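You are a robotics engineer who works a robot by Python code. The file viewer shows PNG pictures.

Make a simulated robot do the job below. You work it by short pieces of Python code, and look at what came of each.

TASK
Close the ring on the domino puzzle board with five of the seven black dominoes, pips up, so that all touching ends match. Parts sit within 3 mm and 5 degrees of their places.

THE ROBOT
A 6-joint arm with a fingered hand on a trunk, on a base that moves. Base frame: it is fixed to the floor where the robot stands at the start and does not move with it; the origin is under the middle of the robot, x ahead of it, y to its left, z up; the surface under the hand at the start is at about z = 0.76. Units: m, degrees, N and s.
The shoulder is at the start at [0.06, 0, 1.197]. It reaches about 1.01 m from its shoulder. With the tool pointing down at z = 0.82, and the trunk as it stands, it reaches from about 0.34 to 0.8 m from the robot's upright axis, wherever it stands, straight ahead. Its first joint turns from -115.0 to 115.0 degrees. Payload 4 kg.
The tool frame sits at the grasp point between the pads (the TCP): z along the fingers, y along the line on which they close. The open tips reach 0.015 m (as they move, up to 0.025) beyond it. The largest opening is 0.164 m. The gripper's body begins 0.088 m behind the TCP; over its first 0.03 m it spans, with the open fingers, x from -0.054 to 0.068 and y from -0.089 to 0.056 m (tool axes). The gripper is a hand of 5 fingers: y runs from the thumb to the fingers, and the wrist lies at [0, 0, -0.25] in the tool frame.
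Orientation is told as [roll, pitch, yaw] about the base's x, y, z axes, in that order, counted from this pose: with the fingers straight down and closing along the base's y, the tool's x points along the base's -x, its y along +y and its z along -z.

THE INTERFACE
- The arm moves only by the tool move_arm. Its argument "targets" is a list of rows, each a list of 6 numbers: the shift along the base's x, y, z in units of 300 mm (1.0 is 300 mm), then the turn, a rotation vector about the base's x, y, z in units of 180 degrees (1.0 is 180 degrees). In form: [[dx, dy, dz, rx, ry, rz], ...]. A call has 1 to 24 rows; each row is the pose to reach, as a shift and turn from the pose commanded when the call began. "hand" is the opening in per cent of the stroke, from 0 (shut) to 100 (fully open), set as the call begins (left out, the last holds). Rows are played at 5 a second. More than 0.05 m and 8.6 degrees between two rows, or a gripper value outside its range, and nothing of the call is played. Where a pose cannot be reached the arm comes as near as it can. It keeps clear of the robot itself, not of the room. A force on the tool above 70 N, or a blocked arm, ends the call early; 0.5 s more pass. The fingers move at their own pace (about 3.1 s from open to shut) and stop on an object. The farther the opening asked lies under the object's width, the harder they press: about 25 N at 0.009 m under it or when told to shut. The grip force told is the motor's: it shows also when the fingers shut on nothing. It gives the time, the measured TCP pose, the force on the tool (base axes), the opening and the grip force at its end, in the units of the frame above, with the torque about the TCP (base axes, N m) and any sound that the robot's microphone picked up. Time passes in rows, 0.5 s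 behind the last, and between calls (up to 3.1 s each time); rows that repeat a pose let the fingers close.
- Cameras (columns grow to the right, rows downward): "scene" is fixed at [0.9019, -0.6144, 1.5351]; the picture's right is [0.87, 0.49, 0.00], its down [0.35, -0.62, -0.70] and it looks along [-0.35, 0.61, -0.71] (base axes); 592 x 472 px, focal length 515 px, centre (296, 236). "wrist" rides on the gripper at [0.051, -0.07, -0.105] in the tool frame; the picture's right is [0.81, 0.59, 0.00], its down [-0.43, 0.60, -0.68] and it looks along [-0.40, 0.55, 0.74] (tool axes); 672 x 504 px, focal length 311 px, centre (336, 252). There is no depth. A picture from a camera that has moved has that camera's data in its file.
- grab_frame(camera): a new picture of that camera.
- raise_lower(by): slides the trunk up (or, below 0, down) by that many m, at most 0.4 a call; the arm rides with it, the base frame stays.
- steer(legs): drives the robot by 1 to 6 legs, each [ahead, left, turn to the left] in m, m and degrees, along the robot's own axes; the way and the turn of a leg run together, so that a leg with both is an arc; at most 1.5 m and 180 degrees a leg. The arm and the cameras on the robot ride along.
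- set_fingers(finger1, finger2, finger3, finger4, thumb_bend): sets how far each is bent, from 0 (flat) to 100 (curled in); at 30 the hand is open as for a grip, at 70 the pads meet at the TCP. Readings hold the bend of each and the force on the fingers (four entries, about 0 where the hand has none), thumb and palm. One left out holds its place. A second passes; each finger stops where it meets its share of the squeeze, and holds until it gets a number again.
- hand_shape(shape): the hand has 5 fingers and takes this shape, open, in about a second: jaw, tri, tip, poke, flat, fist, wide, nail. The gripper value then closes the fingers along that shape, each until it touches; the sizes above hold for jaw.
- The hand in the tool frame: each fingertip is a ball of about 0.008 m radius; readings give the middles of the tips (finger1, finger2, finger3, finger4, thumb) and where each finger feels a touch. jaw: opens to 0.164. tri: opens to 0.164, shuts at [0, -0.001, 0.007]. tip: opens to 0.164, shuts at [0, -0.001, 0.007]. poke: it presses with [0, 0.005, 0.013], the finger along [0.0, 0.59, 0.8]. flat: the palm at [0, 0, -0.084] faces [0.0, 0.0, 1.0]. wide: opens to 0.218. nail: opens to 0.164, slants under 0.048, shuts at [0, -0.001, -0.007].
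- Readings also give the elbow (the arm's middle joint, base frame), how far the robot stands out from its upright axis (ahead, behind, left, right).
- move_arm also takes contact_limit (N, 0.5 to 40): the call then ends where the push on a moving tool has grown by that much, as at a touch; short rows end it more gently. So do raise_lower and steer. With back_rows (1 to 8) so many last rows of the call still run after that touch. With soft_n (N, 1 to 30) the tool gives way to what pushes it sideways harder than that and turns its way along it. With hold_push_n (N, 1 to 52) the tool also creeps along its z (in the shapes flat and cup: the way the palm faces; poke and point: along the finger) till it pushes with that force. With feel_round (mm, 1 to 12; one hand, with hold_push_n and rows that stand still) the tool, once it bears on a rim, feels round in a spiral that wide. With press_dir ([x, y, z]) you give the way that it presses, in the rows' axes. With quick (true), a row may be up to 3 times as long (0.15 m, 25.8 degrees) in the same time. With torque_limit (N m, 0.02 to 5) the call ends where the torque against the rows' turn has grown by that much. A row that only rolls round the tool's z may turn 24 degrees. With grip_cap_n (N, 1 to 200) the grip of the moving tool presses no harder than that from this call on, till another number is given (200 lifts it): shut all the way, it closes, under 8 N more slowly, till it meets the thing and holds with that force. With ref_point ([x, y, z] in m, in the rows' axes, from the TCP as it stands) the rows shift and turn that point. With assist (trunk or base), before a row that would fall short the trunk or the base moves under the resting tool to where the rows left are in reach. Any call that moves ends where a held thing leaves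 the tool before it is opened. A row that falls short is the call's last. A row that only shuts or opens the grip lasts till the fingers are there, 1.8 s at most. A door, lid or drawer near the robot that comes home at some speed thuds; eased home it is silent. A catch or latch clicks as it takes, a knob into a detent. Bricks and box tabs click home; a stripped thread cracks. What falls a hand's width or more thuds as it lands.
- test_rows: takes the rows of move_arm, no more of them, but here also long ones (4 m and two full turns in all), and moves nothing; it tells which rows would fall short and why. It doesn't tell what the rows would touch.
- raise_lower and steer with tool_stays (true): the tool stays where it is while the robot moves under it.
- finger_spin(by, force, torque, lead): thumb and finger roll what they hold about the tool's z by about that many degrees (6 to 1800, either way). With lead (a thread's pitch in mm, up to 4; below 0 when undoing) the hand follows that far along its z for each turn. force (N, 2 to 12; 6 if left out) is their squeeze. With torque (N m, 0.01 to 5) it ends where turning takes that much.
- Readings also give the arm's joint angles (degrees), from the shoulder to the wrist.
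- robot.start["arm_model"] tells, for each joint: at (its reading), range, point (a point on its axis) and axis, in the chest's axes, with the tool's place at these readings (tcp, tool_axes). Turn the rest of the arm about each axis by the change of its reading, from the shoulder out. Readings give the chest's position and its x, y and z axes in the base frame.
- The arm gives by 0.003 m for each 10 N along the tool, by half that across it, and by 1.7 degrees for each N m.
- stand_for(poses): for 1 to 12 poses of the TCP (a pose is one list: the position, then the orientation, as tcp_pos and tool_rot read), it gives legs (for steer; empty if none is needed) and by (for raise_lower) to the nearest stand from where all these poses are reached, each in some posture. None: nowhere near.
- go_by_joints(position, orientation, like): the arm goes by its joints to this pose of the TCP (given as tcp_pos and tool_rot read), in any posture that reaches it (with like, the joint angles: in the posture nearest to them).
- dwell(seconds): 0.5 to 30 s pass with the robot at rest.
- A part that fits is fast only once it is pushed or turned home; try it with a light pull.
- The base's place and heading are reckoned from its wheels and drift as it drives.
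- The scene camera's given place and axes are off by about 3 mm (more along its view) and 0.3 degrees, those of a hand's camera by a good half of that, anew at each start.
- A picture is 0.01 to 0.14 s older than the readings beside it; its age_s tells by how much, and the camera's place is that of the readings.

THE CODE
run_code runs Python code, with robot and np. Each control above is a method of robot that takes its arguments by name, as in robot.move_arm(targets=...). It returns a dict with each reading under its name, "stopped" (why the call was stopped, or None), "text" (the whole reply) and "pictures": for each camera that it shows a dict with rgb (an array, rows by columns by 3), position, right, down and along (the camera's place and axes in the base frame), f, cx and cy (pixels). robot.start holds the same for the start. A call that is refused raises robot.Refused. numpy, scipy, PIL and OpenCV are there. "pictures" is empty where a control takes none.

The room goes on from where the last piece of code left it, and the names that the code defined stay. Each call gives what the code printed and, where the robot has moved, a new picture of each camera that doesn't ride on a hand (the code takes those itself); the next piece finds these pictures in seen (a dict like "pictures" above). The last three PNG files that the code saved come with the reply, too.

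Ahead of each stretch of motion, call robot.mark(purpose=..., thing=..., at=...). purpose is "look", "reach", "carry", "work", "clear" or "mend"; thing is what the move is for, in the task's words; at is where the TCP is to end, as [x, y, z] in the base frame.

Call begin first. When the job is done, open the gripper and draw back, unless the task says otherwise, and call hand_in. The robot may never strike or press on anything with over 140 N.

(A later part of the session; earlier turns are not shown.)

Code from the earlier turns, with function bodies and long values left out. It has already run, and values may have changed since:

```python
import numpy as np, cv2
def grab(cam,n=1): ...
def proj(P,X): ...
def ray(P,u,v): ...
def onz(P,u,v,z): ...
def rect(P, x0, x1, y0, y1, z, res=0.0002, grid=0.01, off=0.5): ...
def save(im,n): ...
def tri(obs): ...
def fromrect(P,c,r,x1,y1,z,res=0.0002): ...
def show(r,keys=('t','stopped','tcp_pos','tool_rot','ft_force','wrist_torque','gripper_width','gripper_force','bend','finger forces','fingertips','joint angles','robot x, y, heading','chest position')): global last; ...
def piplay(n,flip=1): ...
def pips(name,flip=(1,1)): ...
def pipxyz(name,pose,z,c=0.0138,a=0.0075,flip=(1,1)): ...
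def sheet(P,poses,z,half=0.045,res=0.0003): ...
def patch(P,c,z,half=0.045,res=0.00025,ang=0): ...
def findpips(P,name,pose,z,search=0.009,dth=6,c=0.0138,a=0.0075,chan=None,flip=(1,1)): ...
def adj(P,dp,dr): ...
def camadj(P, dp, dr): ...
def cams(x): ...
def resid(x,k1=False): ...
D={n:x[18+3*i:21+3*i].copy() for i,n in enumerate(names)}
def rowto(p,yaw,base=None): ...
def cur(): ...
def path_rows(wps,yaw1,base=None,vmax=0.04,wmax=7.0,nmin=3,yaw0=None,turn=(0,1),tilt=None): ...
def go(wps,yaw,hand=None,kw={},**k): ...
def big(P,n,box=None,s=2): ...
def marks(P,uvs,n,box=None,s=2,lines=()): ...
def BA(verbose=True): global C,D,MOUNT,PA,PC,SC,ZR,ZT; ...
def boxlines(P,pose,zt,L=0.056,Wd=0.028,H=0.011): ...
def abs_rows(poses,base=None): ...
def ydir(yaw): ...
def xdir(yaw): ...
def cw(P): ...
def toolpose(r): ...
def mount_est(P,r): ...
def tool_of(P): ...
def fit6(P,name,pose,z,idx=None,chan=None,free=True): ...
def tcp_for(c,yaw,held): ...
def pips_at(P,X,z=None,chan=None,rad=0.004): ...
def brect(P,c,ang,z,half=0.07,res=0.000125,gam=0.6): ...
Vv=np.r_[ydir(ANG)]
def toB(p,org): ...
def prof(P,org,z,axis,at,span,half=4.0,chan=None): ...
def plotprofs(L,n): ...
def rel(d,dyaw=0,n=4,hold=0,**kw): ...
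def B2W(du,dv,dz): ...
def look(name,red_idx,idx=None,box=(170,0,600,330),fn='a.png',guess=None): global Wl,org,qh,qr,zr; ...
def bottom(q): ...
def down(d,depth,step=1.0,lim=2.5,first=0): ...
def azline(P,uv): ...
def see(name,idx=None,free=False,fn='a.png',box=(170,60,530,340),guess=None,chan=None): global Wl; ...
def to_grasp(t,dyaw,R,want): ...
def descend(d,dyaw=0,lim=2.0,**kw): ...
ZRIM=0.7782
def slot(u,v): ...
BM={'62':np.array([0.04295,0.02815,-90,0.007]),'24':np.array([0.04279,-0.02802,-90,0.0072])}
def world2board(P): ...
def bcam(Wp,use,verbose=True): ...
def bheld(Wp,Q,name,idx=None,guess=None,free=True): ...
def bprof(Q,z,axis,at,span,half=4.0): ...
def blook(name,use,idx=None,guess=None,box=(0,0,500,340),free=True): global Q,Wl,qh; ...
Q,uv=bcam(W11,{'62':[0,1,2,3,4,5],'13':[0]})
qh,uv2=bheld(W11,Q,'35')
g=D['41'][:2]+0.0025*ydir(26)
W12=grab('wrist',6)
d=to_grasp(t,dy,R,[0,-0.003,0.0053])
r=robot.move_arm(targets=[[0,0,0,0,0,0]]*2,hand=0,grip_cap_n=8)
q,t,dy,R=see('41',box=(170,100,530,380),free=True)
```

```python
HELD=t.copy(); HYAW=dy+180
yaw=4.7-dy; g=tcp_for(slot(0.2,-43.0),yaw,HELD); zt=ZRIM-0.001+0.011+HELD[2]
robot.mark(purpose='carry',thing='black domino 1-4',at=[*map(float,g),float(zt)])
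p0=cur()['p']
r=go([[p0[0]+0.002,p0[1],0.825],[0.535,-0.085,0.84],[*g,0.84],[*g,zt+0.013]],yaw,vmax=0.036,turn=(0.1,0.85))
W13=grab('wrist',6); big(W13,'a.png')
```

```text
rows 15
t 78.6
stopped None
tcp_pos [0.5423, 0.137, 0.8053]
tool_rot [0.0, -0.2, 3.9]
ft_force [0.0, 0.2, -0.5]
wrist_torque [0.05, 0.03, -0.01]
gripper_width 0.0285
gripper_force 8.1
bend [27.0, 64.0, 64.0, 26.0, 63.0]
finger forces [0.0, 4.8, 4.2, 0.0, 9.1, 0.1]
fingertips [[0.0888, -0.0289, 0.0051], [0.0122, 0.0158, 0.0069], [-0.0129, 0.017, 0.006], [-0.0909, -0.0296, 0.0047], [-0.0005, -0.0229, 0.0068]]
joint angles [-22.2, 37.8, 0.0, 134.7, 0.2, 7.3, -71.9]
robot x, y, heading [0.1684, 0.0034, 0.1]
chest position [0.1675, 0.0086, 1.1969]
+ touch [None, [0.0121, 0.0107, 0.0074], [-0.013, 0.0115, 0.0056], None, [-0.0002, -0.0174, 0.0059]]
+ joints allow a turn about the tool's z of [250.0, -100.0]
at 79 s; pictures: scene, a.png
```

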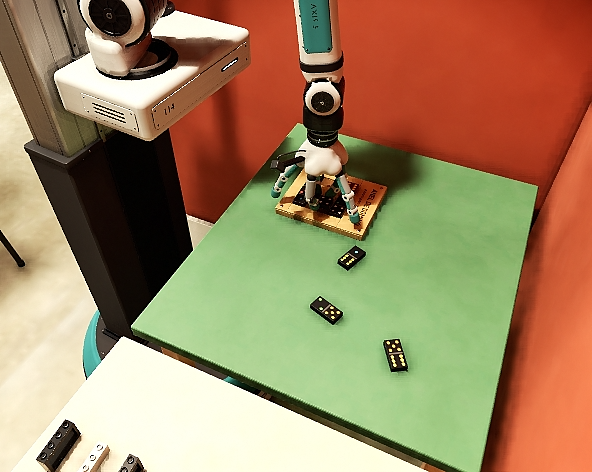

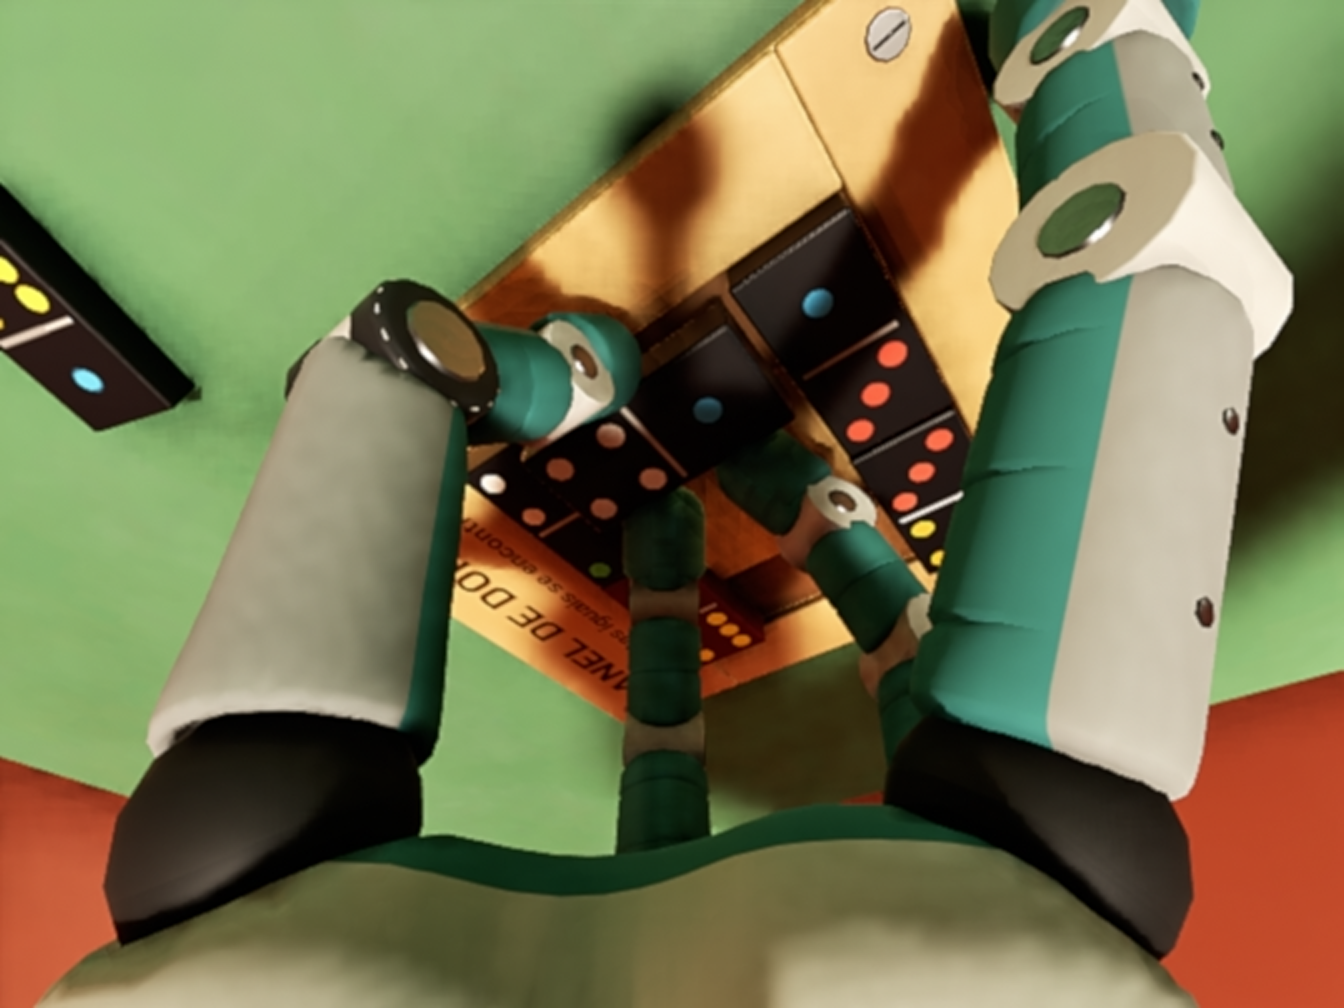

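```python
blook('41',{'13':[0,1,2,3],'35':[0,1,2],'24':[0,3,5]},box=(160,0,672,380))
print(robot.test_rows(targets=[[0,0,0,0,0,0]])['text'])
print(np.abs(Wl['rgb'][0:300,480:].astype(int)-W13['rgb'][0:300,480:]).mean())
save(brect(Q,[0,-0.02],0,-0.001,half=0.075,res=0.00014),'b.png')
```

```text
cam shift mm [-0.4911  0.4019 -0.0972] rot deg [-0.1397  0.0448 -0.1475] res [0.19 0.05 0.12 0.09 0.07 0.07 0.14 0.12 0.17 0.04]
41 top [  0.23 -43.22  22.27] rpy [ -0.7    2.07 180.05] | bottom [  0.63 -43.08  11.27] sd [0.13 0.15 0.27] err 0.039
every row is in reach
fingertips at the last pose, as now bent (base frame): [[0.455, 0.102, 0.801], [0.529, 0.152, 0.799], [0.554, 0.155, 0.8], [0.635, 0.113, 0.801], [0.544, 0.114, 0.799]]
1.3701967592592592
at 79 s; pictures: scene, a.png, b.png
```

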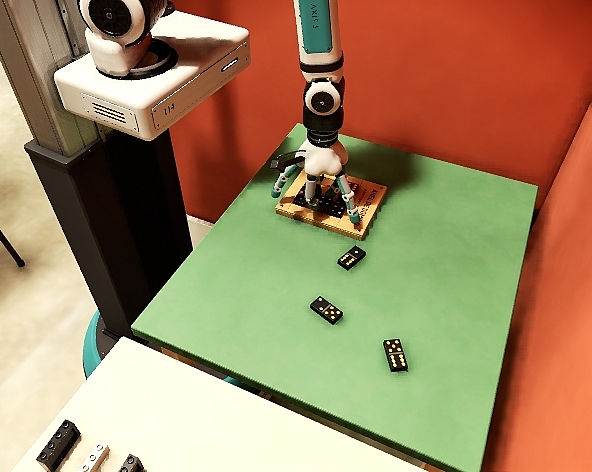

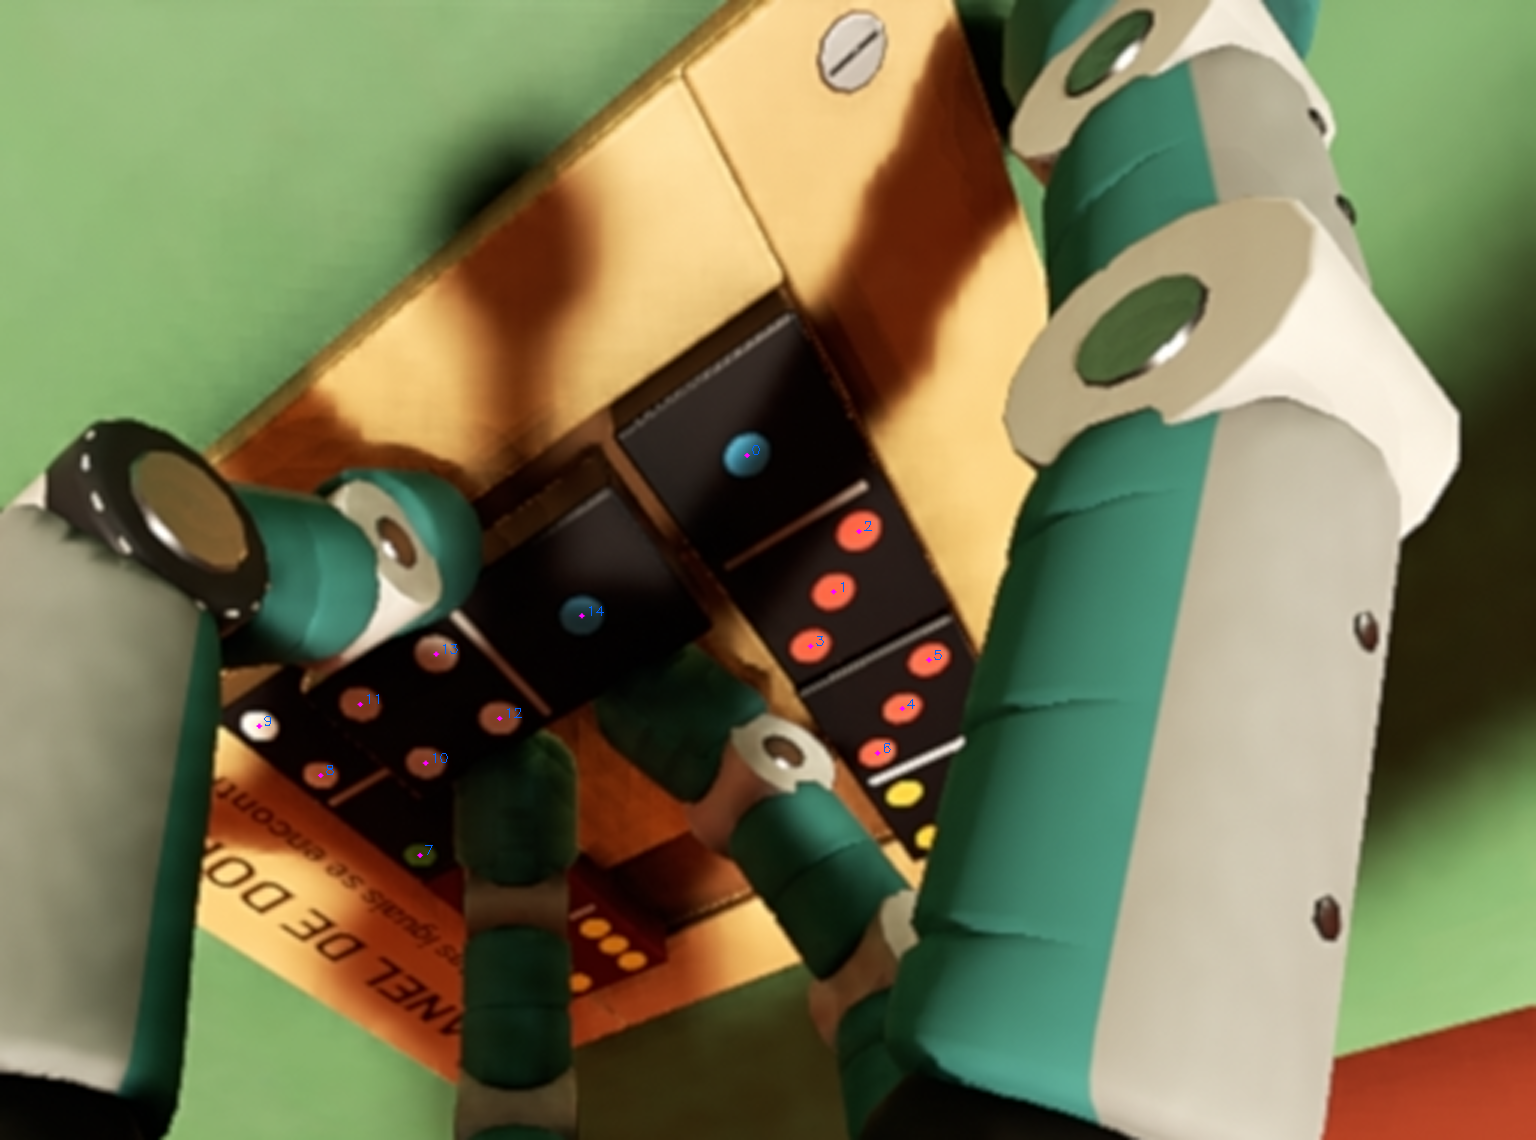

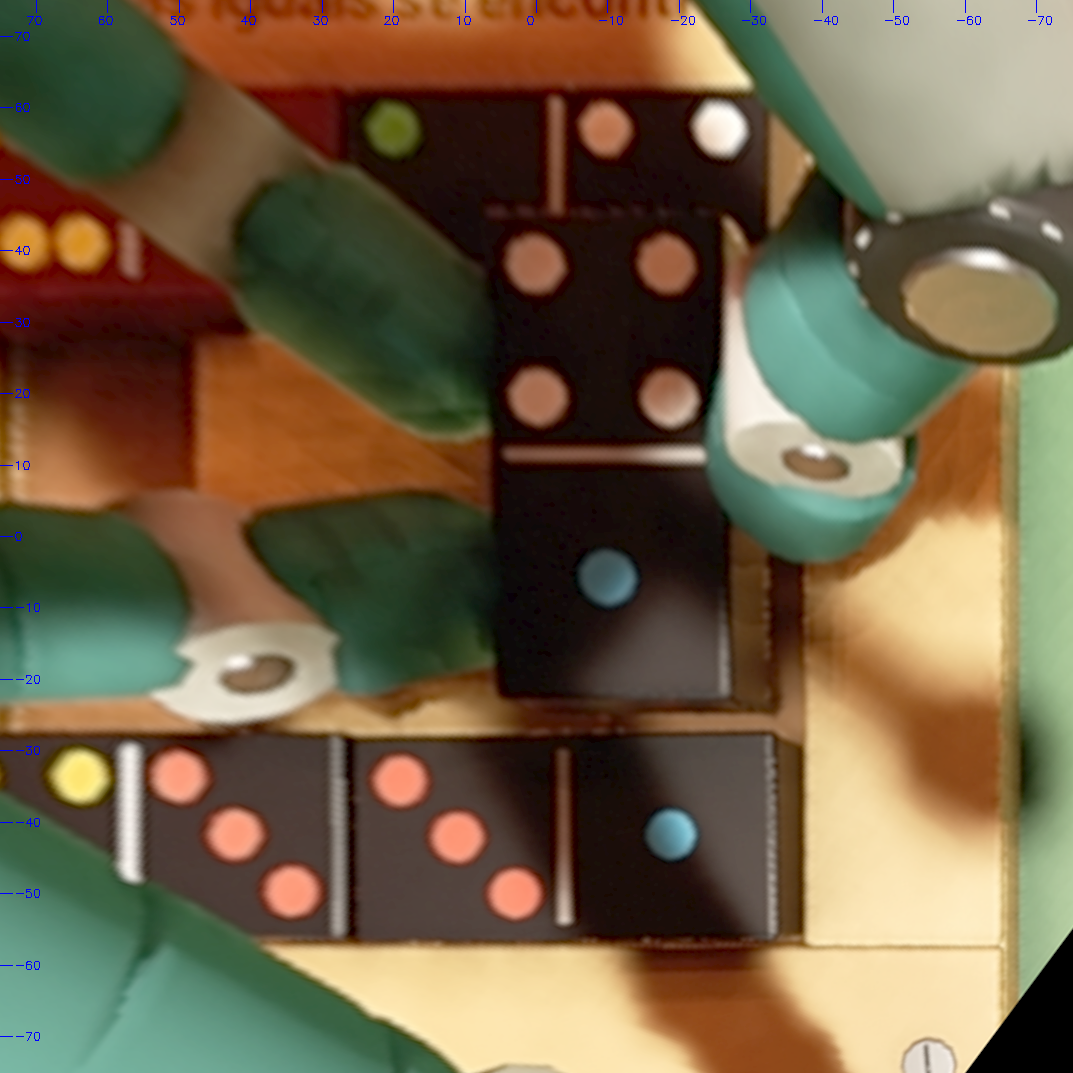

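```python
def rel6(d,rv,n=2,**kw):
    rows=[[float(v) for v in list(np.array(d)*k/n/0.3)+list(np.array(rv)*k/n/180)] for k in range(1,n+1)]
    r=robot.move_arm(targets=rows,**kw); show(r); return r
rel6(B2W(0.0,0.1,-2.3),np.r_[1.3*Vv,0],n=2)
blook('41',{'13':[0,1,2,3],'35':[0,1,2],'24':[0,3,5]},box=(160,0,672,380))
```

```text
t 79.5
stopped None
tcp_pos [0.5421, 0.1358, 0.804]
tool_rot [-0.2, 1.4, 3.9]
ft_force [-1.1, 0.7, -0.6]
wrist_torque [-0.01, 0.01, 0.0]
gripper_width 0.0286
gripper_force 7.7
bend [27.0, 64.0, 64.0, 26.0, 63.0]
finger forces [0.0, 4.8, 4.3, 0.0, 9.1, 0.0]
fingertips [[0.0888, -0.0289, 0.0051], [0.0122, 0.0158, 0.0069], [-0.0129, 0.017, 0.006], [-0.0909, -0.0296, 0.0047], [-0.0005, -0.0229, 0.0068]]
joint angles [-22.0, 38.4, 0.0, 133.5, 1.8, 9.3, -73.6]
robot x, y, heading [0.1684, 0.0034, 0.1]
chest position [0.1675, 0.0086, 1.1969]
+ touch [None, [0.0114, 0.0112, 0.0077], [-0.0128, 0.0107, 0.0061], None, [-0.0001, -0.0177, 0.0064]]
+ joints allow a turn about the tool's z of [250.0, -100.0]
cam shift mm [ 0.1415 -0.1254 -0.1031] rot deg [-0.1603  0.0561 -0.1226] res [0.13 0.02 0.12 0.05 0.04 0.05 0.12 0.05 0.16 0.02]
41 top [  0.51 -42.93  20.78] rpy [ -0.65   0.95 179.87] | bottom [  0.69 -42.8    9.78] sd [0.12 0.15 0.27] err 0.033
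at 79 s; pictures: scene, a.png
```

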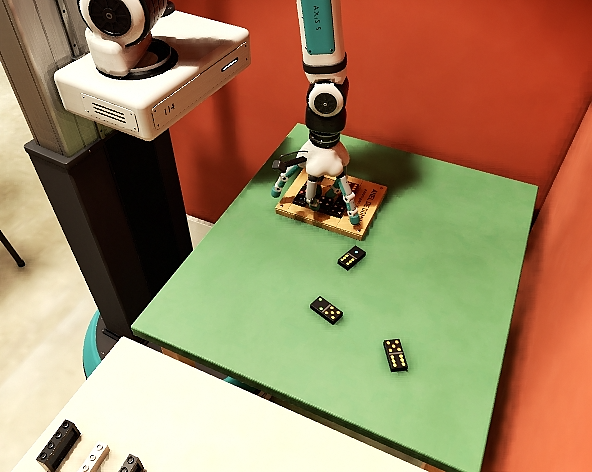

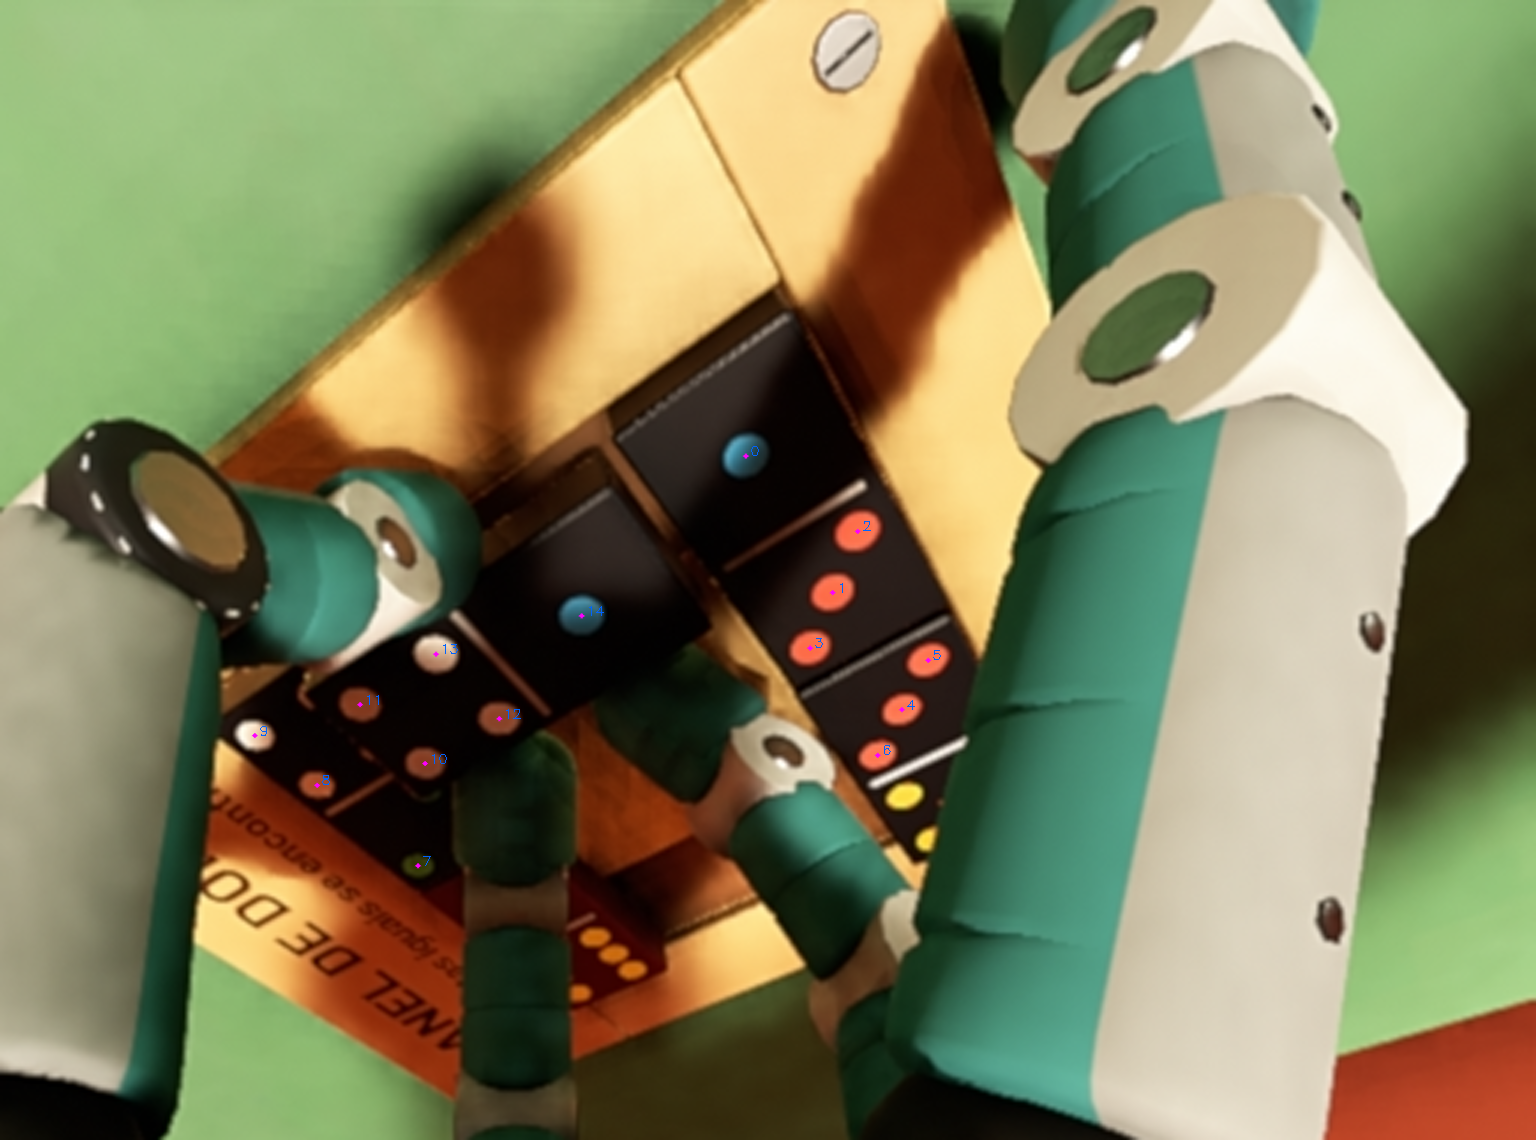

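```python
down((-0.45,-0.15),7.5,step=1.5,lim=2)
blook('41',{'13':[0,1,2,3],'35':[0,1,2],'24':[0,3,5]},box=(160,0,672,380))
```

```text
t 80.7
stopped None
tcp_pos [0.5416, 0.1372, 0.7969]
tool_rot [-0.2, 1.4, 3.9]
ft_force [-0.1, 0.0, 0.4]
wrist_torque [0.0, 0.0, 0.03]
gripper_width 0.0286
gripper_force 8.3
bend [27.0, 64.0, 64.0, 26.0, 63.0]
finger forces [0.1, 4.8, 4.4, 0.0, 9.1, 0.0]
fingertips [[0.0888, -0.0289, 0.0051], [0.0122, 0.0158, 0.0069], [-0.0129, 0.017, 0.006], [-0.0909, -0.0296, 0.0047], [-0.0005, -0.0229, 0.0068]]
joint angles [-22.0, 39.7, 0.0, 133.1, 2.1, 8.4, -73.8]
robot x, y, heading [0.1684, 0.0034, 0.1]
chest position [0.1676, 0.0087, 1.1969]
+ touch [None, [0.0118, 0.0112, 0.0071], [-0.0131, 0.0114, 0.0067], None, [-0.0006, -0.0168, 0.0056]]
+ joints allow a turn about the tool's z of [250.0, -100.0]
cam shift mm [-0.0625 -1.2276 -0.0755] rot deg [-0.2102  0.136  -0.1441] res [0.14 0.06 0.1  0.05 0.05 0.08 0.11 0.07 0.16 0.04]
41 top [ -0.18 -42.93  13.28] rpy [ -0.66   0.92 179.92] | bottom [ -0.01 -42.8    2.28] sd [0.12 0.15 0.27] err 0.032
at 81 s; pictures: scene, a.png
```

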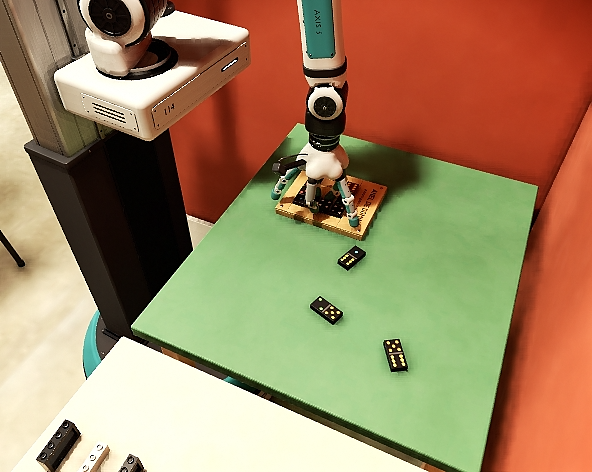

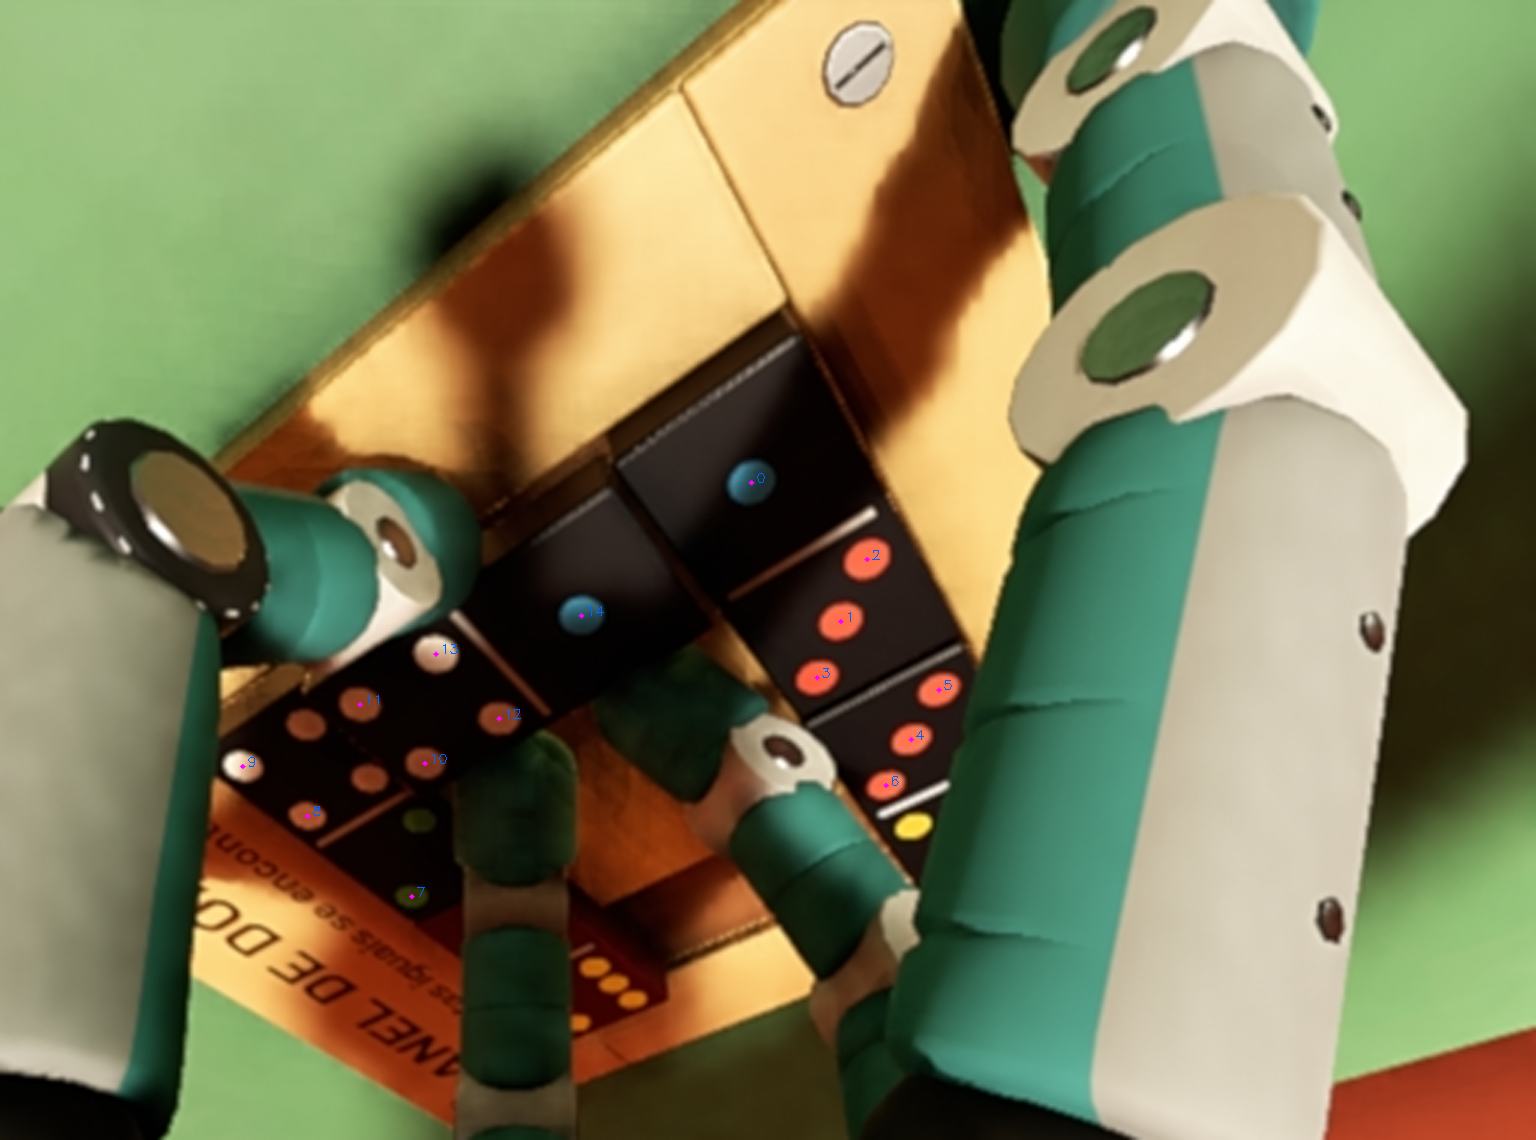

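```python
down((0.1,-0.2),3.3,step=1.1,lim=2)
use={'13':[0,1,2,3],'35':[0,1,2],'24':[0,1,2,3,4]}
blook('41',use,box=(160,0,672,380))
b=bottom(qh)*1000
if abs(b[1]+43.0)<0.45 and b[2]<0.3:
    robot.mark(purpose='clear',thing='black domino 1-4',at=[0.542,0.137,0.84])
    r=robot.move_arm(targets=[[0,0,0,0,0,0],[0,0,0.002/0.3,0,0,0]],hand=25); show(r)
    gq=qh.copy(); gq[2]=0.007
    blook('41',{'13':[0,1,2,3],'35':[0,1,2],'24':[0,1,2,4]},box=(160,0,672,380),guess=gq)
```

```text
t 81.7
stopped None
tcp_pos [0.5418, 0.137, 0.7941]
tool_rot [-0.2, 1.4, 3.9]
ft_force [-0.8, -0.1, 0.3]
wrist_torque [-0.02, -0.01, 0.03]
gripper_width 0.0285
gripper_force 7.5
bend [27.0, 64.0, 64.0, 26.0, 63.0]
finger forces [0.0, 5.4, 4.0, 0.0, 9.4, 0.0]
fingertips [[0.0888, -0.0289, 0.0051], [0.0122, 0.0158, 0.0069], [-0.0129, 0.017, 0.006], [-0.0909, -0.0296, 0.0047], [0.0004, -0.021, 0.0056]]
joint angles [-21.9, 40.2, 0.0, 132.8, 2.1, 8.1, -74.0]
robot x, y, heading [0.1684, 0.0034, 0.1]
chest position [0.1675, 0.0087, 1.1969]
+ touch [None, [0.0123, 0.012, 0.0064], [-0.0131, 0.0106, 0.0062], None, [-0.0001, -0.0168, 0.0075]]
+ joints allow a turn about the tool's z of [250.0, -100.0]
cam shift mm [ 0.7399 -0.4798  0.5446] rot deg [-0.2018  0.2836 -0.1502] res [0.22 0.15 0.1  0.05 0.17 0.13 0.04 0.12 0.23 0.07 0.13 0.14]
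41 top [  0.37 -43.56  10.71] rpy [ -0.43   0.4  180.14] | bottom [  0.44 -43.48  -0.28] sd [0.12 0.15 0.27] err 0.028
at 82 s; pictures: scene, a.png
```

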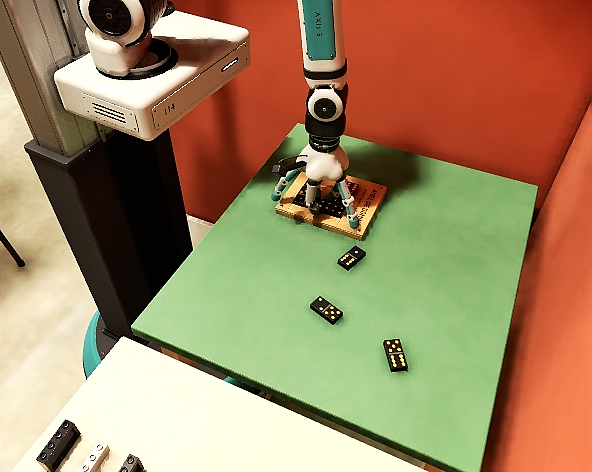

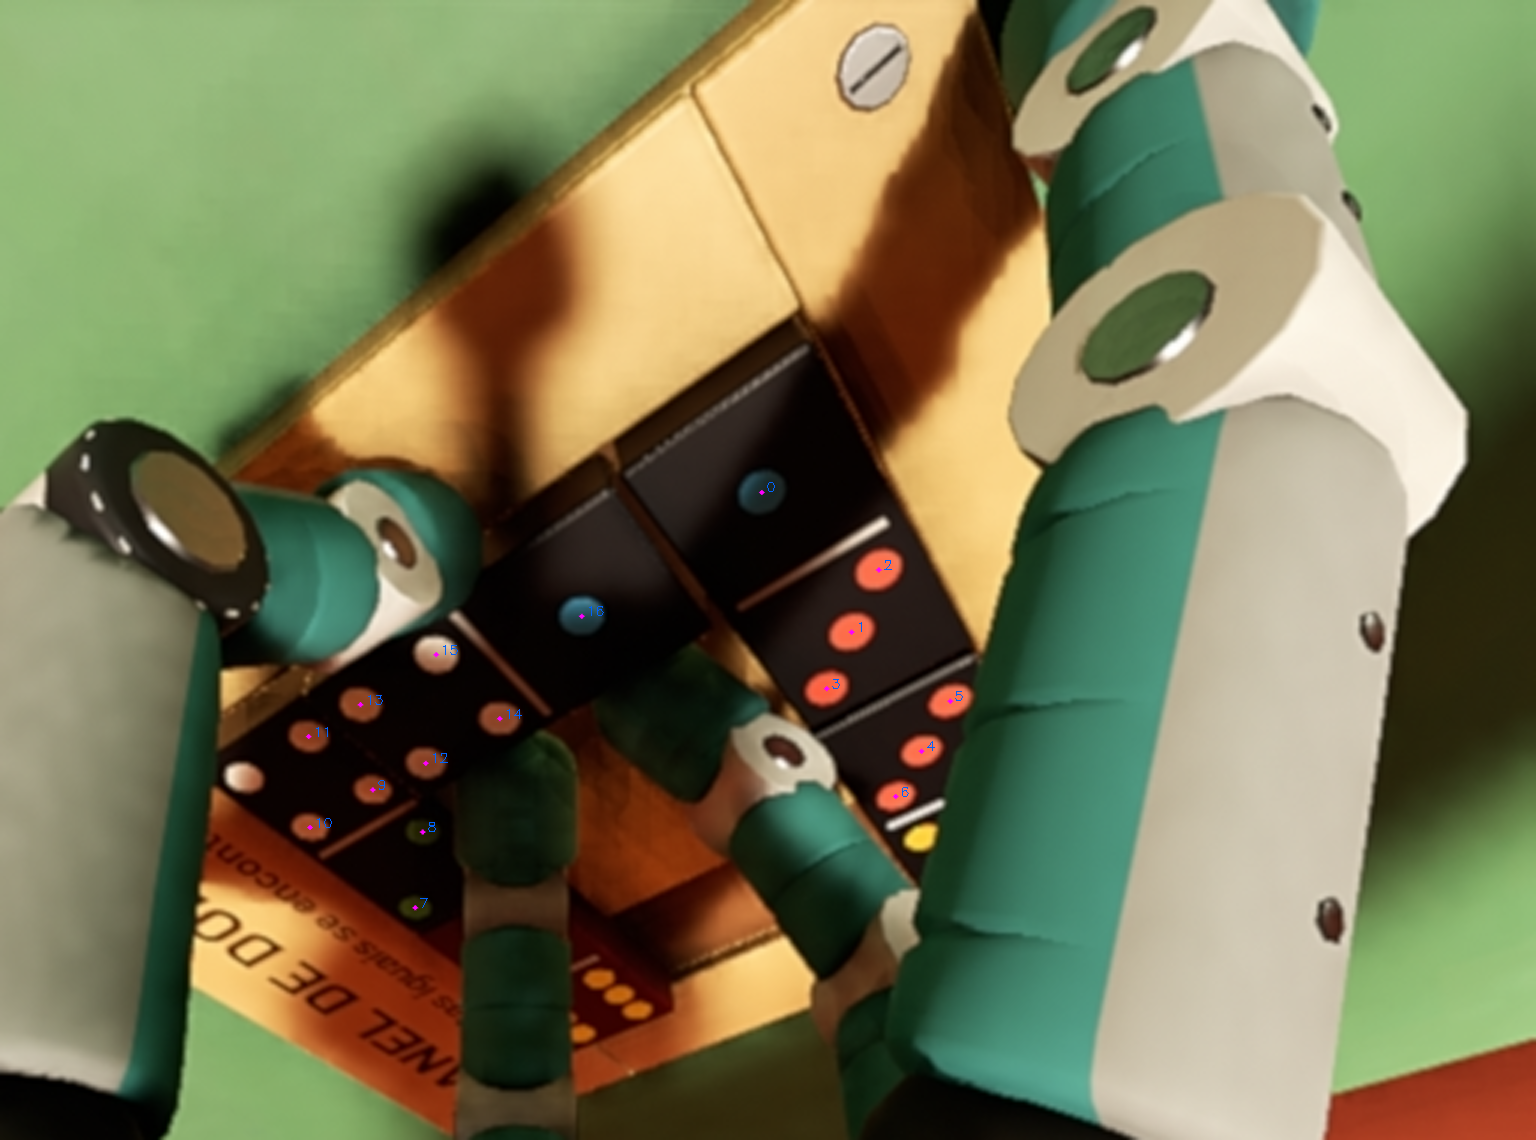

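```python
rel(B2W(0.0,0.55,0.3),n=1)
blook('41',use,box=(160,0,672,380))
b=bottom(qh)*1000
if abs(b[1]+42.95)<0.45 and b[2]<0.8:
    robot.mark(purpose='clear',thing='black domino 1-4',at=[0.542,0.137,0.84])
    r=robot.move_arm(targets=[[0,0,0,0,0,0],[0,0,0.002/0.3,0,0,0]],hand=25); show(r)
    gq=qh.copy(); gq[2]=0.007
    blook('41',{'13':[0,1,2,3],'35':[0,1,2],'24':[0,1,2,4]},box=(160,0,672,380),guess=gq)
```

```text
t 81.9
stopped None
tcp_pos [0.5418, 0.137, 0.7941]
tool_rot [-0.2, 1.4, 3.9]
ft_force [0.5, -0.9, 0.0]
wrist_torque [0.0, 0.0, -0.01]
gripper_width 0.0285
gripper_force 7.9
bend [27.0, 64.0, 64.0, 26.0, 63.0]
finger forces [0.1, 5.2, 4.0, 0.1, 9.1, 0.1]
fingertips [[0.0888, -0.0289, 0.0051], [0.0122, 0.0158, 0.0069], [-0.0129, 0.017, 0.006], [-0.0909, -0.0296, 0.0047], [0.0004, -0.021, 0.0056]]
joint angles [-21.9, 40.2, 0.0, 132.8, 2.1, 8.1, -73.9]
robot x, y, heading [0.1684, 0.0034, 0.1]
chest position [0.1675, 0.0086, 1.1969]
+ touch [None, [0.0125, 0.0107, 0.0078], [-0.0138, 0.0112, 0.0058], None, [-0.0005, -0.0167, 0.0061]]
+ joints allow a turn about the tool's z of [250.0, -100.0]
cam shift mm [ 0.7188 -0.5141  0.5176] rot deg [-0.1689  0.2743 -0.1547] res [0.22 0.12 0.09 0.07 0.2  0.12 0.04 0.11 0.19 0.09 0.09 0.14]
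41 top [  0.39 -43.52  10.7 ] rpy [ -0.43   0.4  180.14] | bottom [  0.46 -43.44  -0.3 ] sd [0.12 0.15 0.27] err 0.033
at 82 s; pictures: scene, a.png
```

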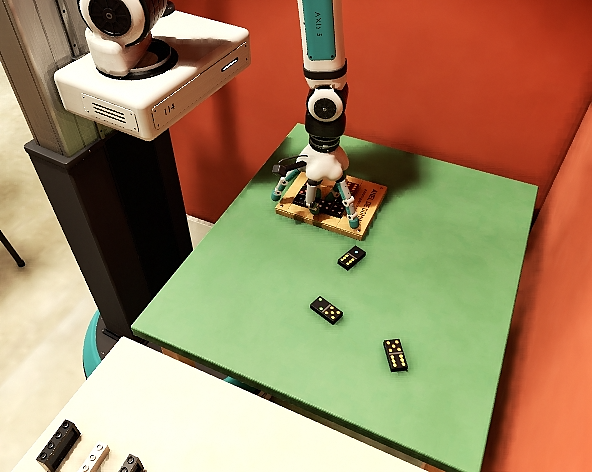

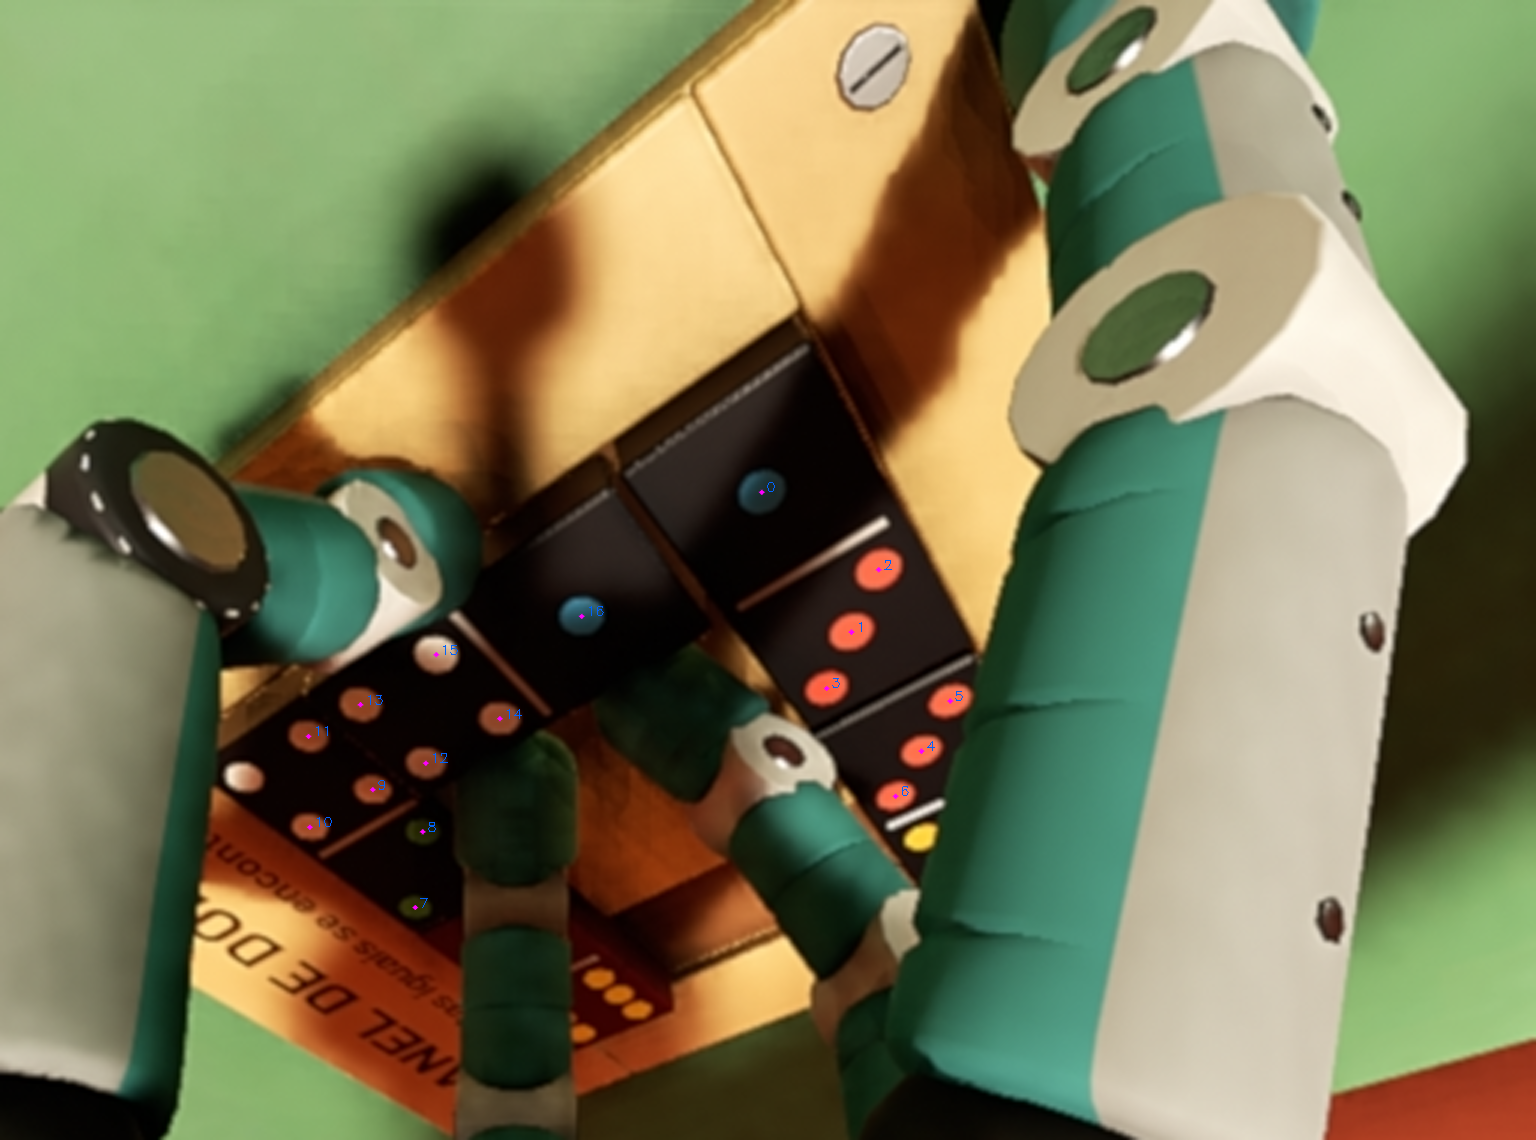

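```python
rel(B2W(0.0,0.35,0.7),n=1,hold=1)
blook('41',use,box=(160,0,672,380))
b=bottom(qh)*1000
if abs(b[1]+42.95)<0.52 and b[2]<1.2:
    robot.mark(purpose='clear',thing='black domino 1-4',at=[0.542,0.137,0.84])
    r=robot.move_arm(targets=[[0,0,0,0,0,0],[0,0,0.002/0.3,0,0,0]],hand=25); show(r)
    gq=qh.copy(); gq[2]=0.007
    blook('41',{'13':[0,1,2,3],'35':[0,1,2],'24':[0,1,2,4]},box=(160,0,672,380),guess=gq)
```

```text
t 82.7
stopped None
tcp_pos [0.5407, 0.1368, 0.7946]
tool_rot [-0.2, 1.4, 3.9]
ft_force [-0.5, 0.4, -0.7]
wrist_torque [0.02, 0.04, -0.02]
gripper_width 0.0285
gripper_force 8.0
bend [27.0, 64.0, 64.0, 26.0, 63.0]
finger forces [0.1, 4.9, 4.0, 0.0, 9.0, 0.0]
fingertips [[0.0888, -0.0289, 0.0051], [0.0122, 0.0158, 0.0069], [-0.0129, 0.017, 0.006], [-0.0909, -0.0296, 0.0047], [0.0004, -0.021, 0.0056]]
joint angles [-22.0, 40.1, 0.0, 133.0, 2.2, 8.0, -73.9]
robot x, y, heading [0.1684, 0.0034, 0.1]
chest position [0.1675, 0.0086, 1.1969]
+ touch [None, [0.012, 0.0108, 0.0068], [-0.013, 0.0105, 0.0056], None, [0.0004, -0.0173, 0.0058]]
+ joints allow a turn about the tool's z of [250.0, -100.0]
cam shift mm [ 0.5871 -0.3521 -0.4281] rot deg [-0.2321  0.3636  0.0225] res [0.28 0.13 0.21 0.09 0.14 0.2  0.17 0.19 0.17 0.08 0.12 0.21]
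41 top [ -0.49 -43.11  10.91] rpy [ -0.34   0.23 180.24] | bottom [ -0.45 -43.04  -0.09] sd [0.12 0.15 0.27] err 0.033
t 84.4
stopped None
tcp_pos [0.5419, 0.1373, 0.7966]
tool_rot [-0.2, 1.4, 3.9]
ft_force [0.3, 0.8, 0.1]
wrist_torque [0.01, -0.02, -0.01]
gripper_width 0.0409
gripper_force 0.2
bend [0.0, 60.0, 60.0, 0.0, 60.0]
finger forces [0.0, 0.0, 0.1, 0.0, 0.0, 0.1]
fingertips [[0.1124, -0.036, -0.0104], [0.017, 0.0229, 0.0065], [-0.0178, 0.0217, 0.0062], [-0.1121, -0.0356, -0.01], [0.0002, -0.0284, 0.0074]]
joint angles [-22.1, 39.8, 0.0, 133.0, 2.1, 8.3, -73.7]
robot x, y, heading [0.1684, 0.0034, 0.1]
chest position [0.1675, 0.0086, 1.1969]
+ joints allow a turn about the tool's z of [250.0, -100.0]
cam shift mm [ 0.5036 -1.3103 -0.3941] rot deg [ 0.0502  0.2794 -0.0403] res [0.4  0.07 0.19 0.12 0.28 0.28 6.16 0.09 0.18 0.22 0.1 ]
41 top [  0.02 -43.19   7.08] rpy [ -0.13  -0.06 180.24] | bottom [  0.01 -43.17  -3.92] sd [0.12 0.16 0.29] err 0.038
at 84 s; pictures: scene, a.png
```

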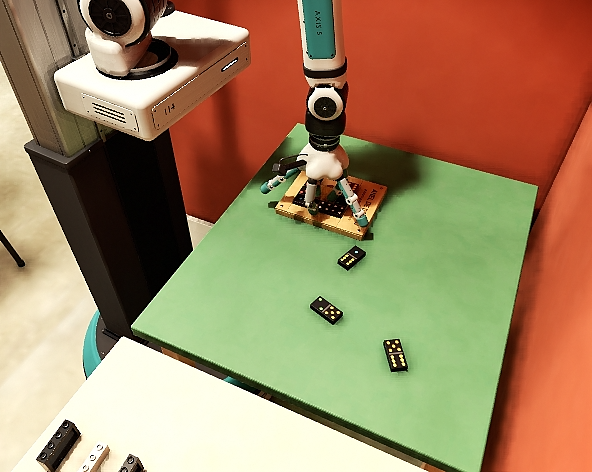

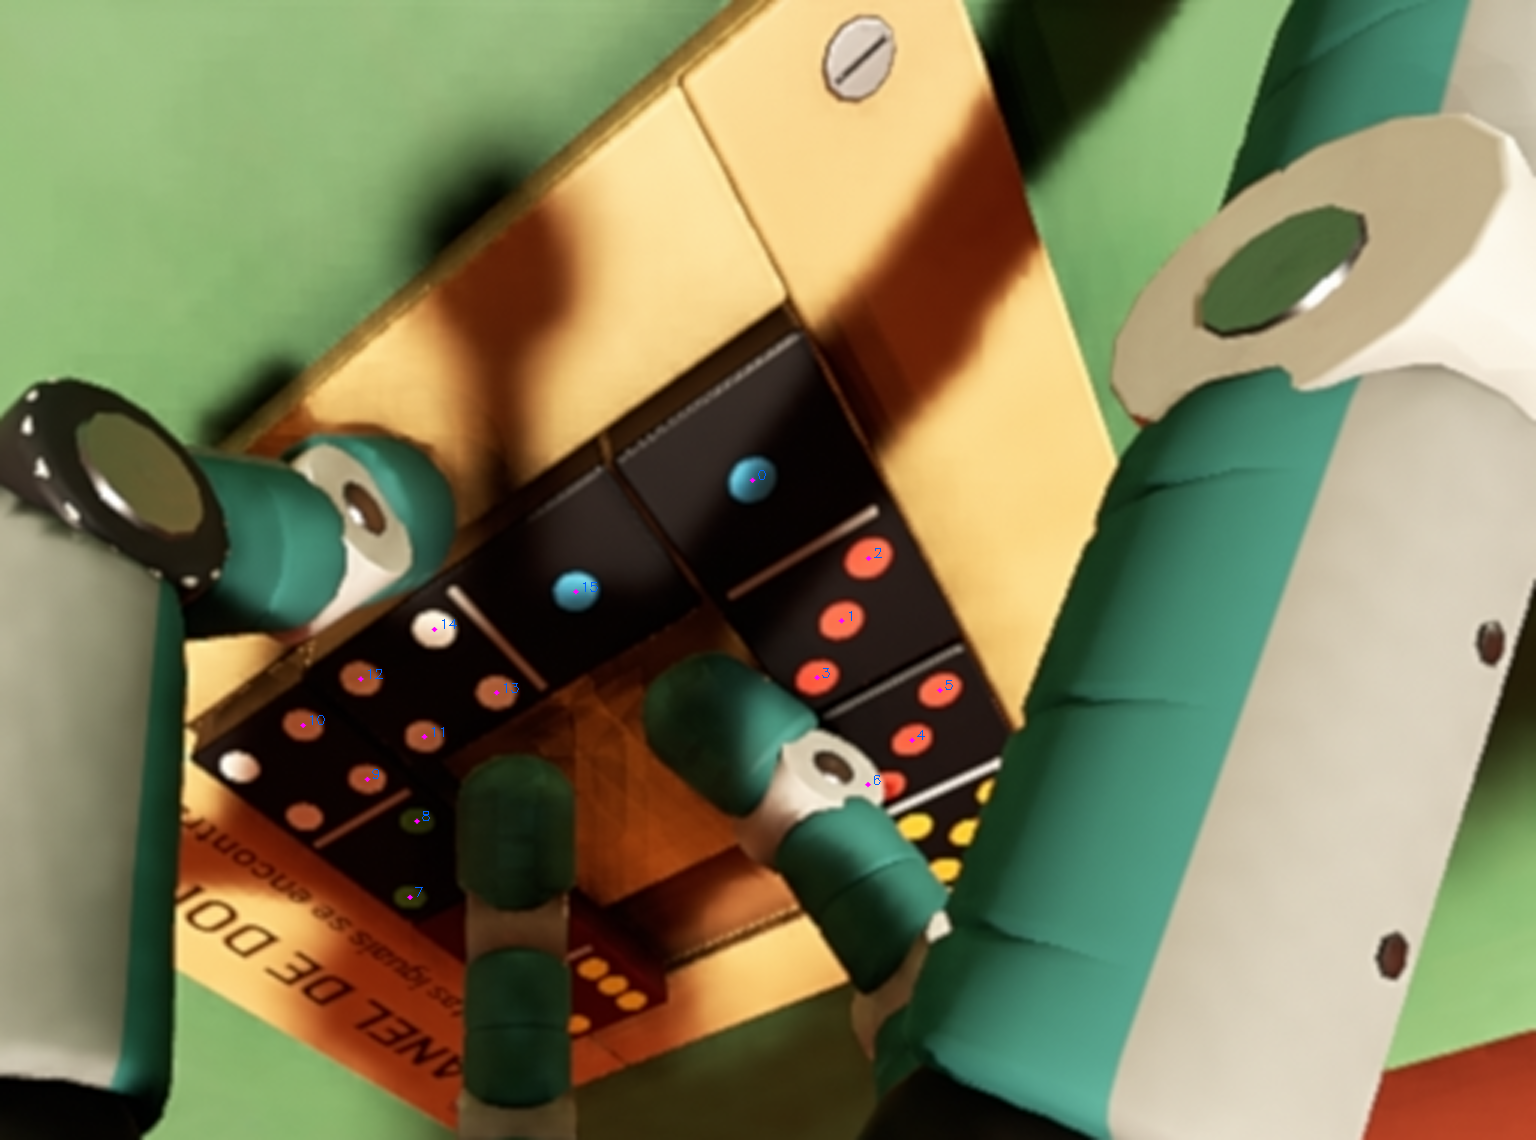

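```python
BM['41']=np.array([0.00002,-0.04319,180.24,0.007])
g=D['56'][:2]+0.0028*ydir(-53.4)
robot.mark(purpose='reach',thing='black domino 5-6',at=[*map(float,g),0.777])
p0=cur()['p']
r=go([[p0[0],p0[1],0.84],[g[0]-0.015,g[1]+0.015,0.835],[*g,0.802]],-53.4,vmax=0.036,turn=(0.1,0.9))
q,t,dy,R=see('56')
```

```text
rows 15
t 87.9
stopped None
tcp_pos [0.8257, -0.1186, 0.8021]
tool_rot [0.3, -0.1, -53.4]
ft_force [-0.7, 1.0, 0.4]
wrist_torque [0.02, 0.01, 0.03]
gripper_width 0.0409
gripper_force 0.0
bend [0.0, 60.0, 60.0, 0.0, 60.0]
finger forces [0.0, 0.1, 0.1, 0.0, 0.0, 0.0]
fingertips [[0.1125, -0.0365, -0.0107], [0.017, 0.0229, 0.0065], [-0.0171, 0.0233, 0.0054], [-0.1115, -0.0363, -0.0106], [0.0002, -0.0284, 0.0074]]
joint angles [12.0, 59.5, 0.0, 81.4, 0.2, 38.7, -48.6]
robot x, y, heading [0.1684, 0.0034, 0.1]
chest position [0.1684, 0.0073, 1.1965]
+ joints allow a turn about the tool's z of [220.0, -120.0]
56 [  0.8199  -0.121    0.7763  -0.0063   0.0153 -53.6573] sd [0.0731 0.0148 0.1181] err 2.86 | in tool [ 1.4975 -6.5123 25.5515] dyaw -0.28
at 88 s; pictures: scene, a.png
```

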